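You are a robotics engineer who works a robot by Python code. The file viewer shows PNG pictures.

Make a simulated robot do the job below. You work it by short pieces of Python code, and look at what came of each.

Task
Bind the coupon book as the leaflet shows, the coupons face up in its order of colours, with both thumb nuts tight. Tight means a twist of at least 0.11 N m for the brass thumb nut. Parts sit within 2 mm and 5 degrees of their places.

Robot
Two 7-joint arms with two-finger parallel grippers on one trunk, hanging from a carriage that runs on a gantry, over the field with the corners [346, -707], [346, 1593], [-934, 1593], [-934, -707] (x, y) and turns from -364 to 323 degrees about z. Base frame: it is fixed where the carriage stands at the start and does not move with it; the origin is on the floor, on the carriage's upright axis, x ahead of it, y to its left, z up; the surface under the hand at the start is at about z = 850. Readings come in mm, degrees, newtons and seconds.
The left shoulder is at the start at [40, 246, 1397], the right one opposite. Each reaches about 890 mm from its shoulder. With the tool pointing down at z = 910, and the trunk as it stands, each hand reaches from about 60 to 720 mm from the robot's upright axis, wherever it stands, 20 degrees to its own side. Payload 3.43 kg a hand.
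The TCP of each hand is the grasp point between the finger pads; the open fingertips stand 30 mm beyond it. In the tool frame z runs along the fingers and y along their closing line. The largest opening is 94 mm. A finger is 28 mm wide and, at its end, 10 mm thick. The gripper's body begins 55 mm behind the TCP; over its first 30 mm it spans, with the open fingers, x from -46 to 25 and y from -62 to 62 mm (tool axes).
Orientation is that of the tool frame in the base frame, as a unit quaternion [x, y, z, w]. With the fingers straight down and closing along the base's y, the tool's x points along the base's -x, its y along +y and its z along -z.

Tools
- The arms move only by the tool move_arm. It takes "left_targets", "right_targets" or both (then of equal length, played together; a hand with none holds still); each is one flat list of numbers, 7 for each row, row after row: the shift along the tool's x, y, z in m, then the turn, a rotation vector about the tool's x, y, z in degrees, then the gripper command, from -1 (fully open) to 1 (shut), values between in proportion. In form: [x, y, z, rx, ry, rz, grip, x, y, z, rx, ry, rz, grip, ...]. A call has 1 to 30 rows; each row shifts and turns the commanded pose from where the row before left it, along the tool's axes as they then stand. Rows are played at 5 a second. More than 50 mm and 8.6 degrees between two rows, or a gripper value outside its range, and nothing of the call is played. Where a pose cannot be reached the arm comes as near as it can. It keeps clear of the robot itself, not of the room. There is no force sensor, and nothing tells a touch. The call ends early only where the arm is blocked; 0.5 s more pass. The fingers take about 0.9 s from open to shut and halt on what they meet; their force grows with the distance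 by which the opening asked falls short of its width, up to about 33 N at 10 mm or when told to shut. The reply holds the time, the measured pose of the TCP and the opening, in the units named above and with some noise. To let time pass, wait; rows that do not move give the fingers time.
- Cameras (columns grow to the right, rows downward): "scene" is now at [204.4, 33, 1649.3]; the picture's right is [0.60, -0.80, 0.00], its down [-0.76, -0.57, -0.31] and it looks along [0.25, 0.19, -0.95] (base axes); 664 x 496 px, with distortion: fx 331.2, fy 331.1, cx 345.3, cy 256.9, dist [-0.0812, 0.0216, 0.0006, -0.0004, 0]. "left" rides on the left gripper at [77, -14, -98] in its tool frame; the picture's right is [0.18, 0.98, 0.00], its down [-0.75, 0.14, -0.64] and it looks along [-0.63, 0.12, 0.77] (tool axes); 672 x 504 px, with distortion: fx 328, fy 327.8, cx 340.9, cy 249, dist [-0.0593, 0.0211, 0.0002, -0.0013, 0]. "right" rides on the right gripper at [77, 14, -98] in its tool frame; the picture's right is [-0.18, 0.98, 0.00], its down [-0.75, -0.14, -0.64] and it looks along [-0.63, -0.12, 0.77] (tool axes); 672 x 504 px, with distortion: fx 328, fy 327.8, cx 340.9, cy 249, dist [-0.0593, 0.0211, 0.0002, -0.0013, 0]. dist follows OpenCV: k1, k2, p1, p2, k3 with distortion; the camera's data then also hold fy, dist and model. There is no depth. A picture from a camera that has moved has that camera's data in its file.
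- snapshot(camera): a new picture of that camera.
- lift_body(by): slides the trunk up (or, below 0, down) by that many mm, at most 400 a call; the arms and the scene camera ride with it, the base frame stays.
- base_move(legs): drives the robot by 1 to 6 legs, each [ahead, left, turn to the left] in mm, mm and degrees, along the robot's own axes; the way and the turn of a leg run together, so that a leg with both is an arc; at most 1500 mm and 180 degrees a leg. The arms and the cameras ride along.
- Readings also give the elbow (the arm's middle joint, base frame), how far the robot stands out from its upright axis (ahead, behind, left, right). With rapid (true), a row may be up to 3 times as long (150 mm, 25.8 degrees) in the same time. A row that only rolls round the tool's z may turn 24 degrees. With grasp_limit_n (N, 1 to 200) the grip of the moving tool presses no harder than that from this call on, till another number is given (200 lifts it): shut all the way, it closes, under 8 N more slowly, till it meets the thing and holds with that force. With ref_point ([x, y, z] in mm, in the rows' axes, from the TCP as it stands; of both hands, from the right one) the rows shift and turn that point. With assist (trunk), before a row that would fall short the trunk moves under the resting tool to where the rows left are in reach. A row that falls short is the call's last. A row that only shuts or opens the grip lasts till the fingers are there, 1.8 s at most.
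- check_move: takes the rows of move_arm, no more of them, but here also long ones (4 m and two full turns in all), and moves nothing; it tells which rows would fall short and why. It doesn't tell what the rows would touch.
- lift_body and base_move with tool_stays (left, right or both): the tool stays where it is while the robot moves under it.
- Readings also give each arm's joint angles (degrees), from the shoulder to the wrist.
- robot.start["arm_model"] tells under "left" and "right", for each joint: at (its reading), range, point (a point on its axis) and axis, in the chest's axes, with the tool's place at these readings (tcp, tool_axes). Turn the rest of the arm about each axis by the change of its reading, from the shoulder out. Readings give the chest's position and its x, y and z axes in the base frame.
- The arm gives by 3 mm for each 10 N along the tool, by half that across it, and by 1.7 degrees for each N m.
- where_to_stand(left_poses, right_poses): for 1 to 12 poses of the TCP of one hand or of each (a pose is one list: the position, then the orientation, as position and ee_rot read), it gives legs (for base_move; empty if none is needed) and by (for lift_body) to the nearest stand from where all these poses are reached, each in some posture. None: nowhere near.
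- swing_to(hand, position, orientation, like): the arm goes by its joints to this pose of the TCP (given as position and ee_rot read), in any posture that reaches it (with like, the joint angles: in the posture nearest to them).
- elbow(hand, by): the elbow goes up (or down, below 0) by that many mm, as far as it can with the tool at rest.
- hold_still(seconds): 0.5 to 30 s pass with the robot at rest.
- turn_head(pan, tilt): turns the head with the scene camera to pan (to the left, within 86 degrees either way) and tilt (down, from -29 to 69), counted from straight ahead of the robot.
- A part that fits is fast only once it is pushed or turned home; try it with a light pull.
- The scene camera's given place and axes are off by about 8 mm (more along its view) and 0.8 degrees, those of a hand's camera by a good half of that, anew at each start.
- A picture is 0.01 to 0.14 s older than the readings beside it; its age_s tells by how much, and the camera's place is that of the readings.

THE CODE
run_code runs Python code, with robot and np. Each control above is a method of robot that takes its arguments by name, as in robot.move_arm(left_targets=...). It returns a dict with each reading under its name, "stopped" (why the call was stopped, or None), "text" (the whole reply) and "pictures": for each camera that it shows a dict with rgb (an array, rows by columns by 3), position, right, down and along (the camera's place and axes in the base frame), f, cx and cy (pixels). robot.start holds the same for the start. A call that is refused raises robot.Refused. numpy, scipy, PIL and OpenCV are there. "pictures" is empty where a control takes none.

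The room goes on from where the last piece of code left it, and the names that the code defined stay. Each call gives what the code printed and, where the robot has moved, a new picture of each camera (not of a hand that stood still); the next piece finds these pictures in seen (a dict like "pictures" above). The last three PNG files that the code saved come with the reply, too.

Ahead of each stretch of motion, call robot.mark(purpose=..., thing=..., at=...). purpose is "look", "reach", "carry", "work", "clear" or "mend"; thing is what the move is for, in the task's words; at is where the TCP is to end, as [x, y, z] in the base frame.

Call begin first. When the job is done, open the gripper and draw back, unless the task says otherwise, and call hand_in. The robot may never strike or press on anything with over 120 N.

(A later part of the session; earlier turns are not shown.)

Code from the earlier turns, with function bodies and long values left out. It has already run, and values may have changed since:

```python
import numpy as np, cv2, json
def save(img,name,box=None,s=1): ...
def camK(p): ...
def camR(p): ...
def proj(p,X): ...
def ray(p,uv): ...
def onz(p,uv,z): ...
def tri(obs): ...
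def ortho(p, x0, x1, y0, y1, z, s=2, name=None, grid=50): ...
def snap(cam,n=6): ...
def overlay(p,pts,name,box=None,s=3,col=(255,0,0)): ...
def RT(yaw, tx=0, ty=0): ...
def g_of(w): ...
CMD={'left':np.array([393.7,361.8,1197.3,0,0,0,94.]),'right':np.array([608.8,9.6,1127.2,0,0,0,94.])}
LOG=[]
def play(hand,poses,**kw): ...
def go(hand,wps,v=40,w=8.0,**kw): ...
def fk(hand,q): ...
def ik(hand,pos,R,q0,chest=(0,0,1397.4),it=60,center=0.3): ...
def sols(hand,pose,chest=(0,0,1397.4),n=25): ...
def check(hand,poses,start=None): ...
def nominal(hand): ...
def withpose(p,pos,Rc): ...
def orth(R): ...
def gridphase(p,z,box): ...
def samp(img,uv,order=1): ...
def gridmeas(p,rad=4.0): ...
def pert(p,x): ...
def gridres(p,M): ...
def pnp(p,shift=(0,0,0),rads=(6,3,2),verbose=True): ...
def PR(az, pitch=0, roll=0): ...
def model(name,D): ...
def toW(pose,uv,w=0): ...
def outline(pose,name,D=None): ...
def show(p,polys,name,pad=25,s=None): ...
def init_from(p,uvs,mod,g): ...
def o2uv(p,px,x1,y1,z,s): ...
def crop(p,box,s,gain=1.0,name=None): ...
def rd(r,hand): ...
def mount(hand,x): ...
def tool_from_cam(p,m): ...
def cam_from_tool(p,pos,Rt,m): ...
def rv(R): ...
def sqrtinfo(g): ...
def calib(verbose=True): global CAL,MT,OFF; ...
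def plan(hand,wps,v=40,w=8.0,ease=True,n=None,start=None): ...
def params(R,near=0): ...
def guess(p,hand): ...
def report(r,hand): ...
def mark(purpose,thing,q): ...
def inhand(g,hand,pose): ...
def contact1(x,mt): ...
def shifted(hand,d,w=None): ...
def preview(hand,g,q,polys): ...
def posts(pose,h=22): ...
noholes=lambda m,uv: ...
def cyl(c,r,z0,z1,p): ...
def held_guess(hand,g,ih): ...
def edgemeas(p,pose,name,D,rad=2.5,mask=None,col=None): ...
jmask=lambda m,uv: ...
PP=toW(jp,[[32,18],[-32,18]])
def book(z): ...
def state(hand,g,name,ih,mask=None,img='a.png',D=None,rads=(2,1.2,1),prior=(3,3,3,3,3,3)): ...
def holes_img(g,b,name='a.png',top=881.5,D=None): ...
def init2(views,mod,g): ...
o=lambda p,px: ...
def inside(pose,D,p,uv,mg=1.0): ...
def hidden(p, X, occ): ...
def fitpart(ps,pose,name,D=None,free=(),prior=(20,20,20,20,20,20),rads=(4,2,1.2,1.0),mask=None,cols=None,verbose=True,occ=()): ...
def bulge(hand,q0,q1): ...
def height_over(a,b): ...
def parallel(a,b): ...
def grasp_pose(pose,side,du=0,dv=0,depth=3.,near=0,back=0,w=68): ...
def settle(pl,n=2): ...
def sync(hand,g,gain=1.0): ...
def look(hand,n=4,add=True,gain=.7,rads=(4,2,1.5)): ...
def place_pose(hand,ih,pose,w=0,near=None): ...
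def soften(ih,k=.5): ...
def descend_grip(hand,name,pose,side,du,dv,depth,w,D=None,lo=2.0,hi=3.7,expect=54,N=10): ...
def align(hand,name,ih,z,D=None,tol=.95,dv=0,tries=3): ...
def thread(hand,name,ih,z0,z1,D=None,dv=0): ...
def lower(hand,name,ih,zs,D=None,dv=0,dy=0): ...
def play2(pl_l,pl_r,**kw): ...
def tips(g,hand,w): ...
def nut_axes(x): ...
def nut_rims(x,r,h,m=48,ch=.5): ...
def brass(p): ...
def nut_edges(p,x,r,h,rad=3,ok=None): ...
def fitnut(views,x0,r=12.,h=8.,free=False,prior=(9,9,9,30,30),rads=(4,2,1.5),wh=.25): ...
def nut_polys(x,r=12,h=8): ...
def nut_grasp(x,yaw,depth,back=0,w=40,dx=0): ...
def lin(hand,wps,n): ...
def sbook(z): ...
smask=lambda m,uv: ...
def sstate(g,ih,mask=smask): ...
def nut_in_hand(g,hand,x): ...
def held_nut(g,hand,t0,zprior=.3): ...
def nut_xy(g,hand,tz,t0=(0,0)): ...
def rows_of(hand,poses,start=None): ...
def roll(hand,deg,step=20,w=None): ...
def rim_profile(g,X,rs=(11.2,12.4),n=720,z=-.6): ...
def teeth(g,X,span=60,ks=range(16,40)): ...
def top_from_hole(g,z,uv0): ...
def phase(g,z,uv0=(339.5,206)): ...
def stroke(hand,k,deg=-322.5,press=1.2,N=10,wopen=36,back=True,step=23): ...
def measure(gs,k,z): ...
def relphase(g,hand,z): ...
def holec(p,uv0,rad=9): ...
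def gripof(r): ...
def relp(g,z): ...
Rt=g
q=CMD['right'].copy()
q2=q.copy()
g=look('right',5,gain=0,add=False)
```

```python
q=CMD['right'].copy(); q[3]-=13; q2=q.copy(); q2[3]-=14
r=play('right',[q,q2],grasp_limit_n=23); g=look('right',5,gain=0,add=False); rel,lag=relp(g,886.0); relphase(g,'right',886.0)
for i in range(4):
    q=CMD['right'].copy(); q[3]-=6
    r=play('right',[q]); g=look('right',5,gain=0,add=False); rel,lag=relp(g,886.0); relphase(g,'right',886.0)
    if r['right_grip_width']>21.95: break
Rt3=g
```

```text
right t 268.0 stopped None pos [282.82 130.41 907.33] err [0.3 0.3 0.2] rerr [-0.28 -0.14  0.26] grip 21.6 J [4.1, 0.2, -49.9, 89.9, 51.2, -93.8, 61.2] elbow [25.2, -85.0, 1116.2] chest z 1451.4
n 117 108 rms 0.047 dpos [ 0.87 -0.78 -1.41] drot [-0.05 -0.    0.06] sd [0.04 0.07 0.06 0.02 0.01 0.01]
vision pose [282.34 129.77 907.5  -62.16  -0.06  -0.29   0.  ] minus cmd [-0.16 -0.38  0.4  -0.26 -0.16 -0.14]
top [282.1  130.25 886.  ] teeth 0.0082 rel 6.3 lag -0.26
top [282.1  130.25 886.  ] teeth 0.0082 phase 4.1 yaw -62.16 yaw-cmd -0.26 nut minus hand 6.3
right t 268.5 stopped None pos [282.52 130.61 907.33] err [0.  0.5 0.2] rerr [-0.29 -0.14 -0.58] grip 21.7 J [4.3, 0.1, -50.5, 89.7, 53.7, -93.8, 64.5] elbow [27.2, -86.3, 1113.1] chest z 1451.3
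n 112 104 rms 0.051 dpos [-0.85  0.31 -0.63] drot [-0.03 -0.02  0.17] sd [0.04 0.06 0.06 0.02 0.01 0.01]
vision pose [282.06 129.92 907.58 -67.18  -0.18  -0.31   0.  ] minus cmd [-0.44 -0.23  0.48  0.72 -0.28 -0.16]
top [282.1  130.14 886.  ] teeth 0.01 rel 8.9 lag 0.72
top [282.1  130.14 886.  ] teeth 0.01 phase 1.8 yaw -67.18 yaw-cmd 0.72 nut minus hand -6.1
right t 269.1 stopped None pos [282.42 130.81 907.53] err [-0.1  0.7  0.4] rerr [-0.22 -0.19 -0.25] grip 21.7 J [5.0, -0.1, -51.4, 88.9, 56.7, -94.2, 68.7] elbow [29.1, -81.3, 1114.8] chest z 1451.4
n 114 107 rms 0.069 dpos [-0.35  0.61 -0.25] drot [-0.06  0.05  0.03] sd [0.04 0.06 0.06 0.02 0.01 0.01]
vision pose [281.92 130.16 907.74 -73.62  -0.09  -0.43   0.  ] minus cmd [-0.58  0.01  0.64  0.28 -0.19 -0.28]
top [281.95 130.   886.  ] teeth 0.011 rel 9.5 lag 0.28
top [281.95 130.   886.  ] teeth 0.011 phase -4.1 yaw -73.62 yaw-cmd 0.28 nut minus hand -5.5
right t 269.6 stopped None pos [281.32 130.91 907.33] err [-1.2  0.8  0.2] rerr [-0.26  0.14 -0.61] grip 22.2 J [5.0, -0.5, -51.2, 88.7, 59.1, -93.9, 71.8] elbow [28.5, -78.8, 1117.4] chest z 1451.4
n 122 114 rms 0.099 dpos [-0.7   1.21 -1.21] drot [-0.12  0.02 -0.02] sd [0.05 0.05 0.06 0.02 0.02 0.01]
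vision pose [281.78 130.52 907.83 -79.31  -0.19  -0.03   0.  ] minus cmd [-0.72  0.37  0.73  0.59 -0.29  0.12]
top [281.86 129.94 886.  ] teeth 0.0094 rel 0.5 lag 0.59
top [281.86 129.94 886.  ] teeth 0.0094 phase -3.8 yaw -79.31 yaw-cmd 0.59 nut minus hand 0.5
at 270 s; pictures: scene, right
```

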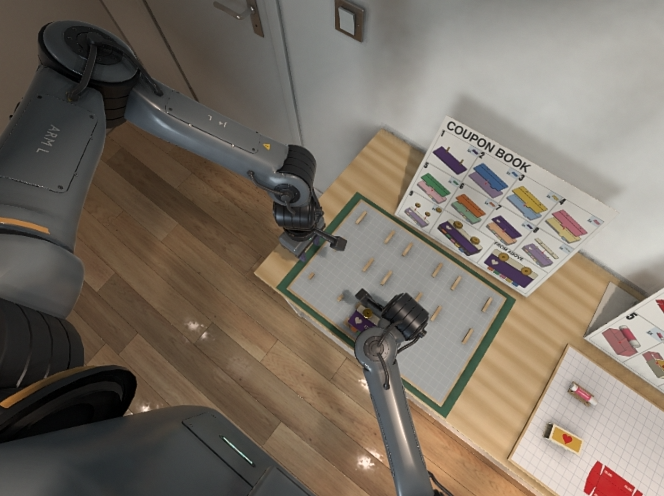

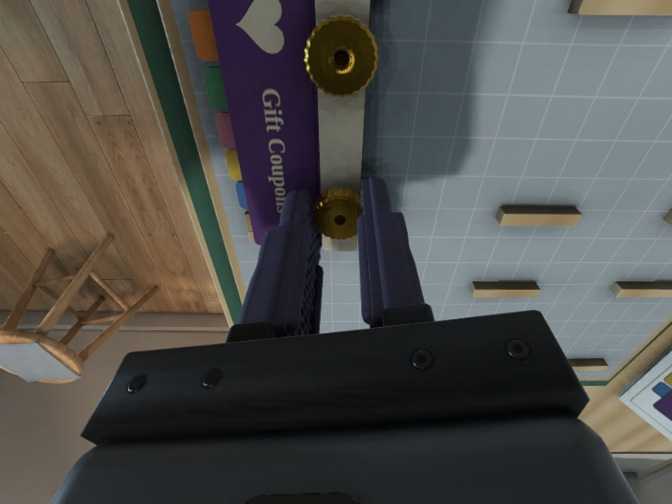

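```python
L=[(c,r) for h,c,r in LOG if h=='left'][-14:]
for c,r in L: print(round(r['time'],1),np.round(c,2),r['left_grip_width'])
g=Rt3
X=top_from_hole(g,886.0,proj(g,np.r_[PP[1,:2],886.0])[0]);T=teeth(g,X,50,[24])[24];print('nut1',X,abs(T),np.degrees(-np.angle(T))/24)
print(LOG[-1][2]["right joints allow a turn about the tool's z of"])
```

```text
186.9 [282.07 194.38 906.6  -10.5    0.     0.    36.  ] 35.9
188.5 [282.07 194.38 906.3  -10.5    0.     0.     0.  ] 22.6
190.9 [ 282.07  194.38  906.3  -210.5     0.      0.      0.  ] 22.0
191.9 [ 282.07  194.38  906.3  -233.      0.      0.      0.  ] 22.4
193.2 [ 282.07  194.38  906.3  -243.      0.      0.      0.  ] 23.3
194.4 [ 282.07  194.38  906.3  -255.      0.      0.      0.  ] 23.3
195.6 [ 282.07  194.38  906.3  -255.      0.      0.     34.  ] 33.9
197.8 [ 282.17  193.78  906.3  -273.7     0.      0.      0.  ] 21.8
198.7 [ 282.17  193.78  906.3  -279.7     0.      0.      0.  ] 21.8
199.6 [ 282.17  193.78  906.3  -284.7     0.      0.      0.  ] 21.8
200.5 [ 282.17  193.78  906.3  -290.7     0.      0.      0.  ] 21.8
201.3 [ 282.17  193.78  906.3  -296.7     0.      0.      0.  ] 22.2
202.0 [ 282.17  193.78  906.3  -296.7     0.      0.     40.  ] 40.2
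204.1 [ 310.  400.  965. -270.    0.    0.   40.] 40.2
nut1 [282.34 195.39 886.  ] 0.01203952615964331 2.2743901538379387
[120.0, -350.0]
at 270 s; pictures: none, as the robot has not moved
```

```python
tt=np.linspace(0,2*np.pi,49)
def circ(c,r): return np.c_[c[0]+r*np.cos(tt),c[1]+r*np.sin(tt),np.full(49,c[2])]
P=[circ([282.0,194.27,886],12),circ([282.0,194.27,886],2.7),circ([282.0,130.27,886],12),circ([282.0,130.27,886],2.7)]
overlay(g,P,'o.png',(270,0,410,260),5)
```

```text
at 270 s; pictures: o.png
```

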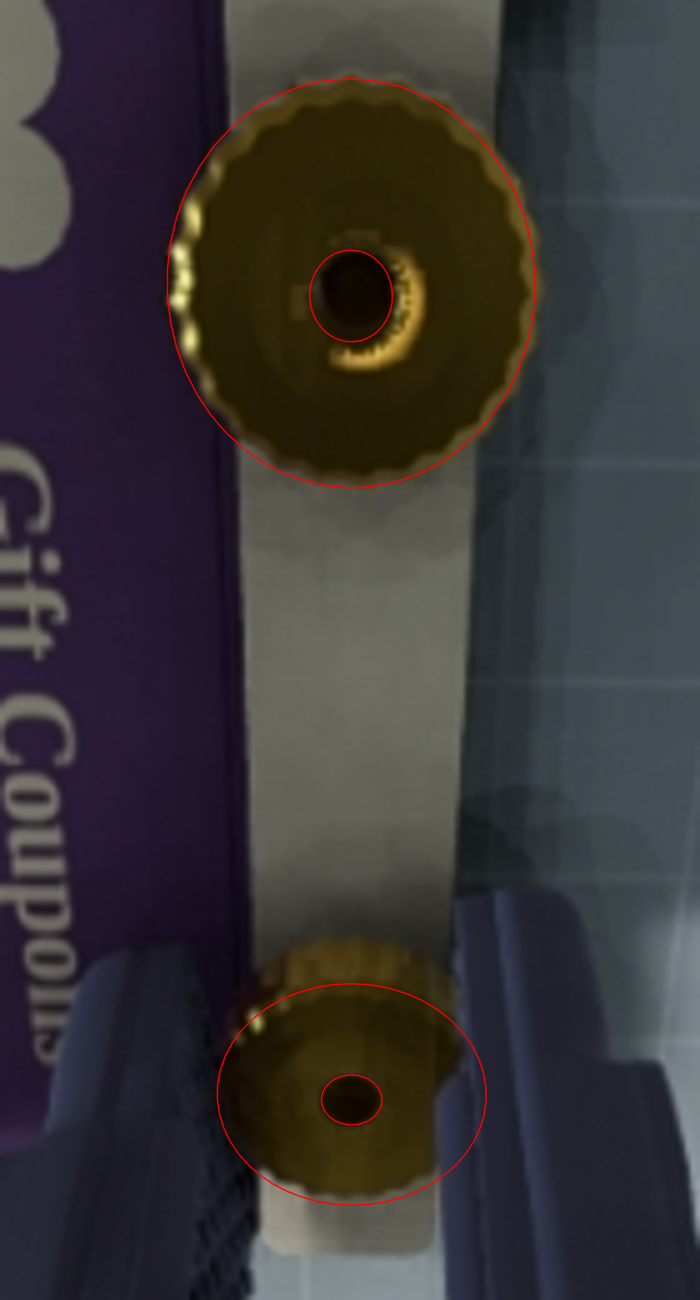

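```python
b=CMD['right'].copy(); b[6]=38
wps=[[282.4,133,917.5,-79,0,0,38],[282.3,150,921,-75,0,0,38],[282.2,178,921,-69,0,0,38],[282.2,192.5,917.5,-66,0,0,38],[282.2,194.5,907.6,-65.5,0,0,38]]
mark('reach','first thumb nut: check that it is still tight',wps[-1])
r=play('right',[b]); gb=look('right',4,gain=0.6,add=False); relp(gb,886.0)
pl=plan('right',wps,v=16)
res=check('right',pl)
if 'every row' in res['text']:
    r=play('right',pl); gc=look('right',4,gain=0.7,add=False)
    X=top_from_hole(gc,886.0,proj(gc,np.r_[PP[1,:2],886.0])[0]);T=teeth(gc,X,50,[24])[24];print('nut1',X,abs(T),np.degrees(-np.angle(T))/24)
```

```text
right t 270.5 stopped None pos [280.22 130.21 908.83] err [-2.3  0.1  1.7] rerr [-0.17  0.06 -0.04] grip 38.3 J [5.1, -0.4, -51.5, 88.6, 59.5, -94.2, 72.3] elbow [29.2, -81.2, 1116.1] chest z 1451.4
n 118 111 rms 0.099 dpos [ 0.39  0.   -0.89] drot [-0.08  0.02  0.05] sd [0.05 0.05 0.06 0.02 0.01 0.01]
vision pose [280.92 129.91 907.79 -79.96  -0.08  -0.12  38.  ] minus cmd [-1.58 -0.24  0.69 -0.06 -0.18  0.03]
top [282.16 130.2  886.  ] teeth 0.0067 rel 1.0 lag -0.02
every row is in reach
right t 272.3 stopped None pos [281.02 195.41 908.13] err [-1.2  0.9  0.5] rerr [ 0.1  -0.06  0.  ] grip 38.3 J [7.5, -7.7, -53.7, 80.5, 52.2, -91.9, 67.8] elbow [43.1, -38.0, 1122.4] chest z 1451.4
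n 123 118 rms 0.107 dpos [-0.35  0.12  0.13] drot [-0.14  0.03 -0.04] sd [0.04 0.05 0.05 0.02 0.01 0.01]
vision pose [281.39 195.25 907.83 -65.64   0.14  -0.02  38.  ] minus cmd [-0.81  0.75  0.23 -0.14  0.14 -0.02]
nut1 [282.55 194.23 886.  ] 0.007093254758301461 1.7035699471069152
at 272 s; pictures: scene, right
```

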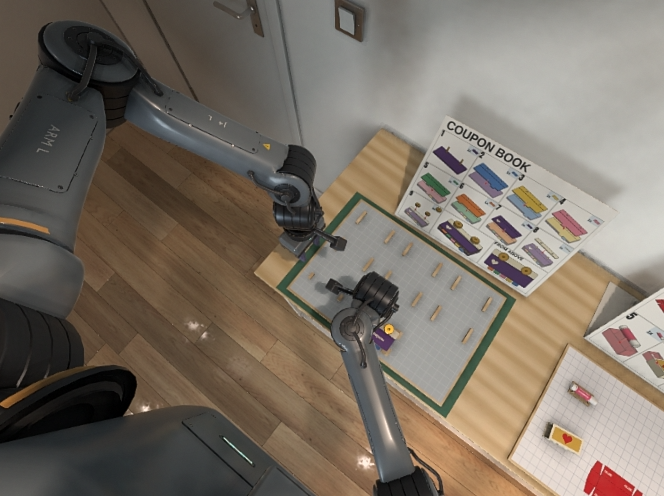

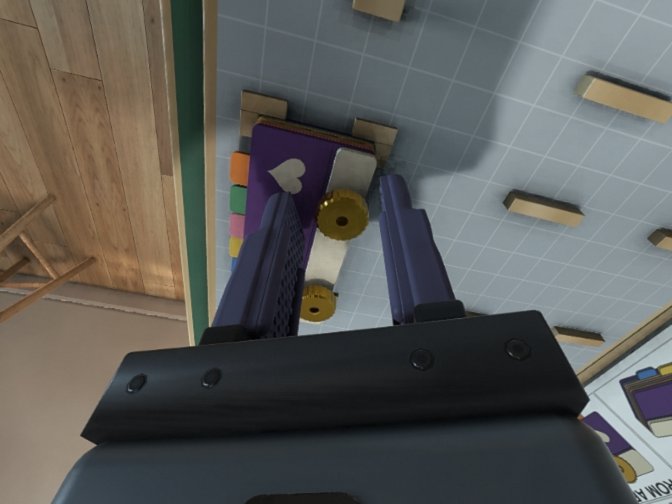

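```python
mark('work','first thumb nut: twist it tight',[282.3,194.3,907.6])
def relp1(g):
    X=top_from_hole(g,886.,proj(g,np.r_[PP[1,:2],886.])[0]);T=teeth(g,X,50,[24])[24];ph=np.degrees(-np.angle(T))/24
    pos,R=tool_from_cam(g,MT['right']);yw=params(R,CMD['right'][3])[0]
    print('top',X,'teeth',round(abs(T),4),'phase',round(ph,1),'rel',round((ph-yw)%15,1),'yaw',round(yw,2),'lag',round(yw-CMD['right'][3],2))
q=CMD['right'].copy(); q[:2]=[282.3,194.4]; q[6]=0
r=play('right',[q],grasp_limit_n=21); g=look('right',4,gain=0,add=False); relp1(g)
for i in range(4):
    q=CMD['right'].copy(); q[3]-=6
    r=play('right',[q]); g=look('right',5,gain=0,add=False); relp1(g)
    if r['right_grip_width']>21.95: break
```

```text
right t 273.4 stopped None pos [282.42 194.61 907.73] err [ 0.1  0.2 -0. ] rerr [-0.1   0.02 -0.1 ] grip 21.8 J [7.4, -7.7, -53.5, 80.5, 52.1, -91.9, 67.7] elbow [43.1, -38.0, 1122.4] chest z 1451.4
n 125 122 rms 0.117 dpos [ 0.28  1.19 -1.35] drot [-0.13  0.04  0.03] sd [0.04 0.05 0.06 0.02 0.01 0.01]
vision pose [282.33 194.26 907.64 -65.62   0.09  -0.02   0.  ] minus cmd [ 0.03 -0.14 -0.12 -0.02 -0.01 -0.  ]
top [282.34 194.14 886.  ] teeth 0.0077 phase 1.8 rel 7.4 yaw -65.62 lag -0.02
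right t 273.9 stopped None pos [282.72 194.71 907.73] err [ 0.4  0.3 -0. ] rerr [-0.   -0.05 -0.73] grip 21.8 J [7.8, -8.2, -53.6, 79.7, 54.6, -91.8, 70.7] elbow [42.2, -34.6, 1126.2] chest z 1451.4
n 120 116 rms 0.094 dpos [-0.5  -0.62 -0.5 ] drot [-0.05  0.05  0.  ] sd [0.04 0.06 0.05 0.02 0.02 0.01]
vision pose [282.67 194.33 907.67 -70.91   0.22  -0.06   0.  ] minus cmd [ 0.37 -0.07 -0.1   0.69  0.12 -0.04]
top [282.58 194.14 886.  ] teeth 0.0091 phase -1.8 rel 9.1 yaw -70.91 lag 0.69
right t 274.4 stopped None pos [282.72 194.71 907.73] err [ 0.4  0.3 -0. ] rerr [ 0.24 -0.11 -0.67] grip 21.8 J [8.0, -8.6, -53.9, 79.1, 57.6, -91.8, 74.2] elbow [46.6, -34.3, 1126.6] chest z 1451.3
n 123 120 rms 0.1 dpos [-0.36 -0.6  -0.37] drot [-0.12  0.13  0.06] sd [0.05 0.05 0.05 0.02 0.02 0.01]
vision pose [282.66 194.33 907.65 -76.96   0.23  -0.09   0.  ] minus cmd [ 0.36 -0.07 -0.12  0.64  0.13 -0.08]
top [282.59 194.13 886.  ] teeth 0.0078 phase 7.2 rel 9.2 yaw -76.96 lag 0.64
right t 275.1 stopped None pos [282.72 194.91 907.73] err [ 0.4  0.5 -0. ] rerr [ 0.07 -0.14 -0.41] grip 21.9 J [7.9, -8.4, -53.8, 79.4, 56.1, -91.8, 81.6] elbow [44.0, -34.5, 1128.4] chest z 1451.4
n 128 123 rms 0.069 dpos [-1.09 -0.45  0.01] drot [-0.08  0.07 -0.03] sd [0.05 0.05 0.04 0.02 0.02 0.01]
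vision pose [282.69 194.43 907.6  -83.17   0.24  -0.07   0.  ] minus cmd [ 0.39  0.03 -0.16  0.43  0.14 -0.06]
top [282.62 194.09 886.  ] teeth 0.0056 phase 4.0 rel 12.1 yaw -83.17 lag 0.43
right t 275.6 stopped None pos [282.82 194.91 907.73] err [ 0.5  0.5 -0. ] rerr [ 0.06 -0.15 -0.41] grip 22.5 J [8.1, -9.0, -53.8, 78.6, 58.9, -91.7, 84.9] elbow [44.1, -30.2, 1128.2] chest z 1452.4
n 133 124 rms 0.065 dpos [-0.14 -0.03 -0.09] drot [-0.13  0.08 -0.06] sd [0.05 0.04 0.04 0.01 0.02 0.01]
vision pose [282.74 194.48 907.59 -89.07   0.28  -0.05   0.  ] minus cmd [ 0.44  0.08 -0.18  0.53  0.19 -0.03]
top [282.61 194.1  886.  ] teeth 0.0067 phase 3.2 rel 2.3 yaw -89.07 lag 0.53
at 276 s; pictures: scene, right
```

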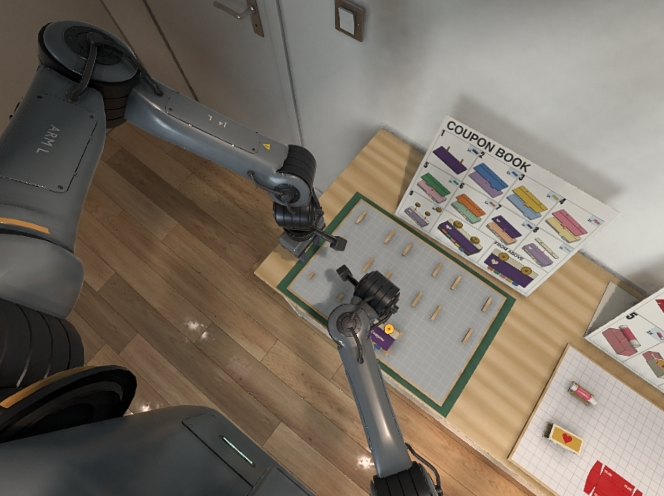

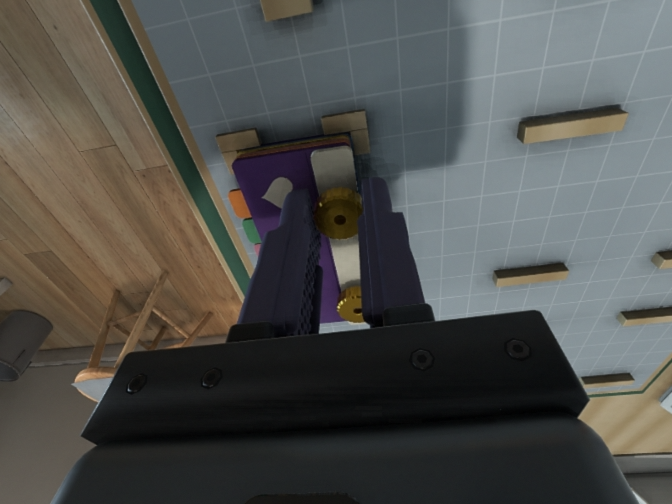

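```python
c=CMD['right'].copy()
wps=[[c[0],c[1],935,c[3],0,0,40],[280,170,975,-75,0,0,40],[275,30,1000,-25,0,0,40]]
mark('clear','coupon book: let go and draw back',wps[-1])
b=c.copy(); b[6]=40
r=play('right',[b],grasp_limit_n=200); gb=look('right',4,gain=0,add=False); relp1(gb)
pl=plan('right',wps,v=35)
res=check('right',pl)
if 'every row' in res['text']:
    r=play('right',pl); F=look('right',5,gain=0,add=False)
```

```text
right t 276.3 stopped None pos [282.82 194.71 907.73] err [ 0.5  0.3 -0. ] rerr [-0.34  0.26  0.07] grip 40.6 J [7.7, -9.0, -53.6, 79.0, 59.1, -91.1, 85.0] elbow [41.2, -32.5, 1128.4] chest z 1452.3
n 122 114 rms 0.059 dpos [-0.73  0.57 -0.28] drot [-0.04  0.11 -0.04] sd [0.06 0.05 0.04 0.02 0.02 0.01]
vision pose [282.76 194.27 907.63 -89.62  -0.1    0.22  40.  ] minus cmd [ 0.46 -0.13 -0.13 -0.02 -0.2   0.24]
top [282.52 194.16 886.  ] teeth 0.008 phase 3.9 rel 3.5 yaw -89.62 lag -0.02
every row is in reach
right t 279.0 stopped None pos [276.52  30.21 999.23] err [ 1.5  0.2 -0.8] rerr [-0.27 -0.17  0.07] grip 40.6 J [1.5, 16.2, -43.3, 115.7, 41.0, -109.7, 30.5] elbow [17.6, -184.5, 1121.3] chest z 1452.2
n 249 237 rms 0.05 dpos [-0.76 -0.72 -0.33] drot [ 0.01 -0.03 -0.01] sd [0.05 0.07 0.05 0.01 0.01 0.01]
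vision pose [275.7   29.75 998.34 -25.08  -0.3   -0.16  40.  ] minus cmd [ 0.7  -0.25 -1.66 -0.08 -0.3  -0.16]
at 279 s; pictures: scene, right
```

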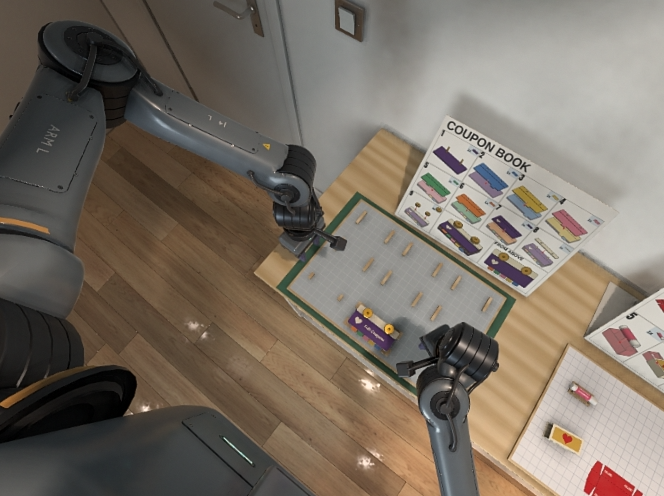

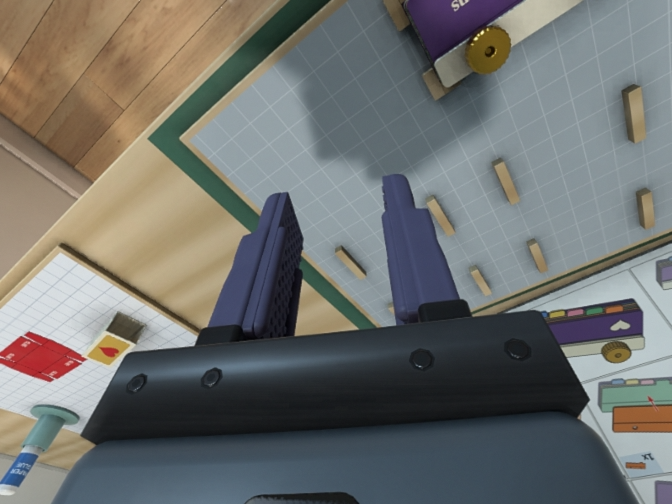

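```python
S=snap('scene',6)
crop(S,(330,285,420,370),11,name='a.png')
crop(S,(385,105,630,305),5,name='b.png')
crop(Rt,(200,0,560,260),3,gain=1.3,name='c.png')
```

```text
at 279 s; pictures: a.png, b.png, c.png
```

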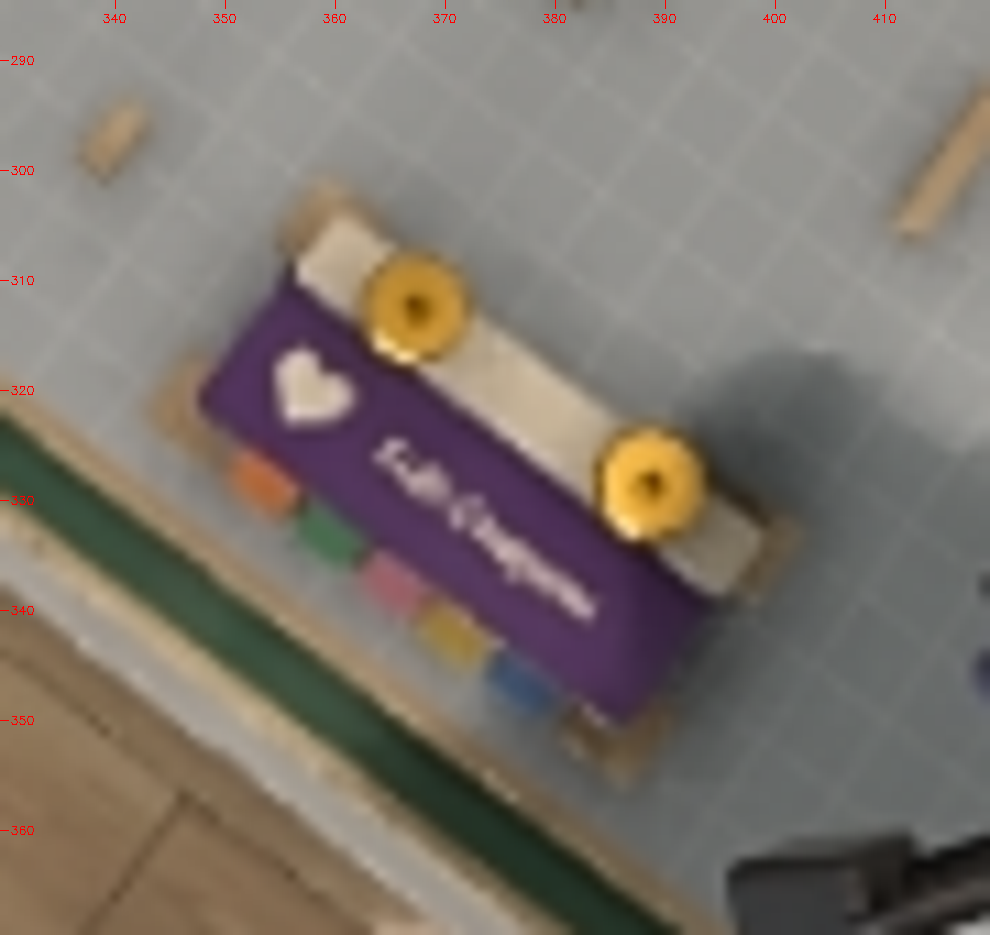

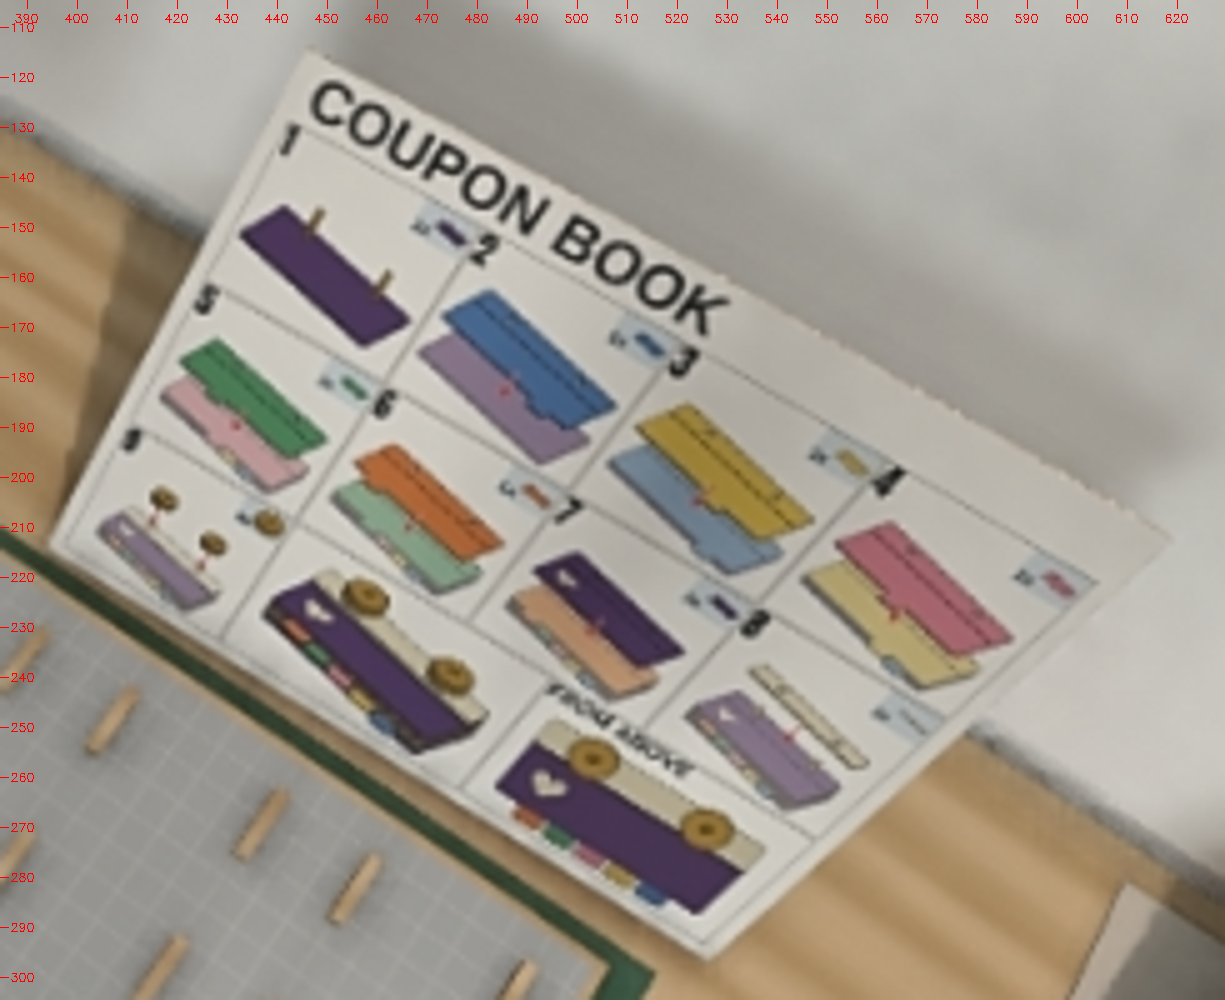

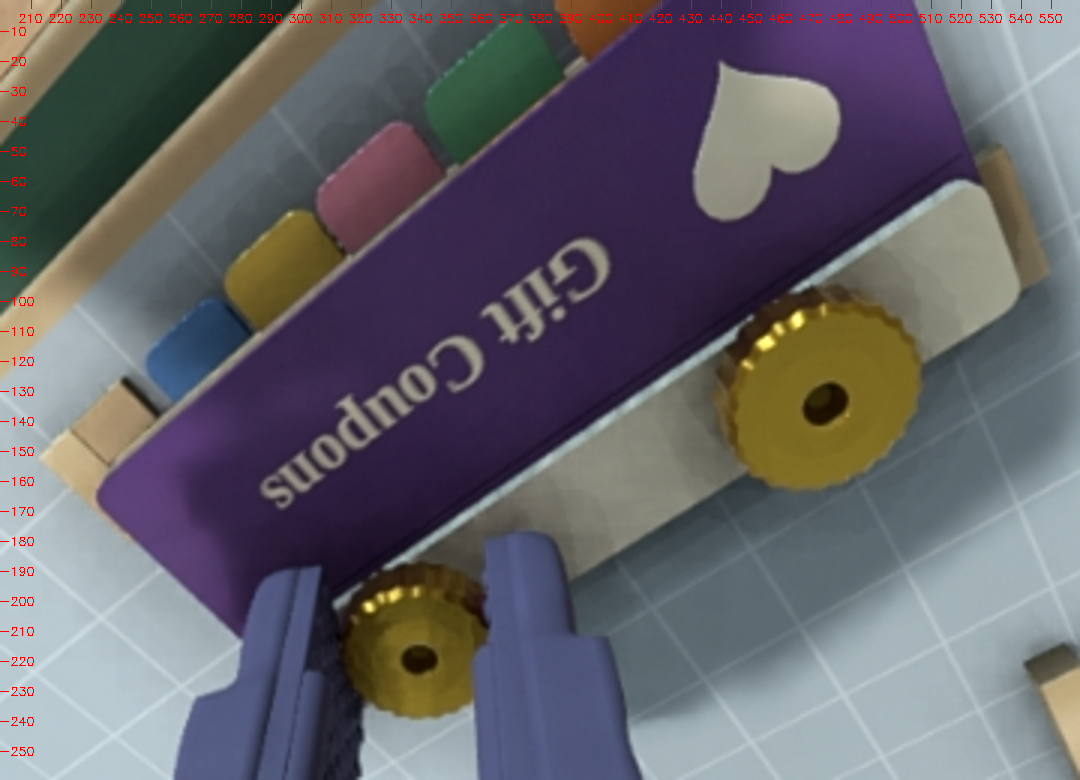

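Request:
hand_in()

```text
Handed in.
```

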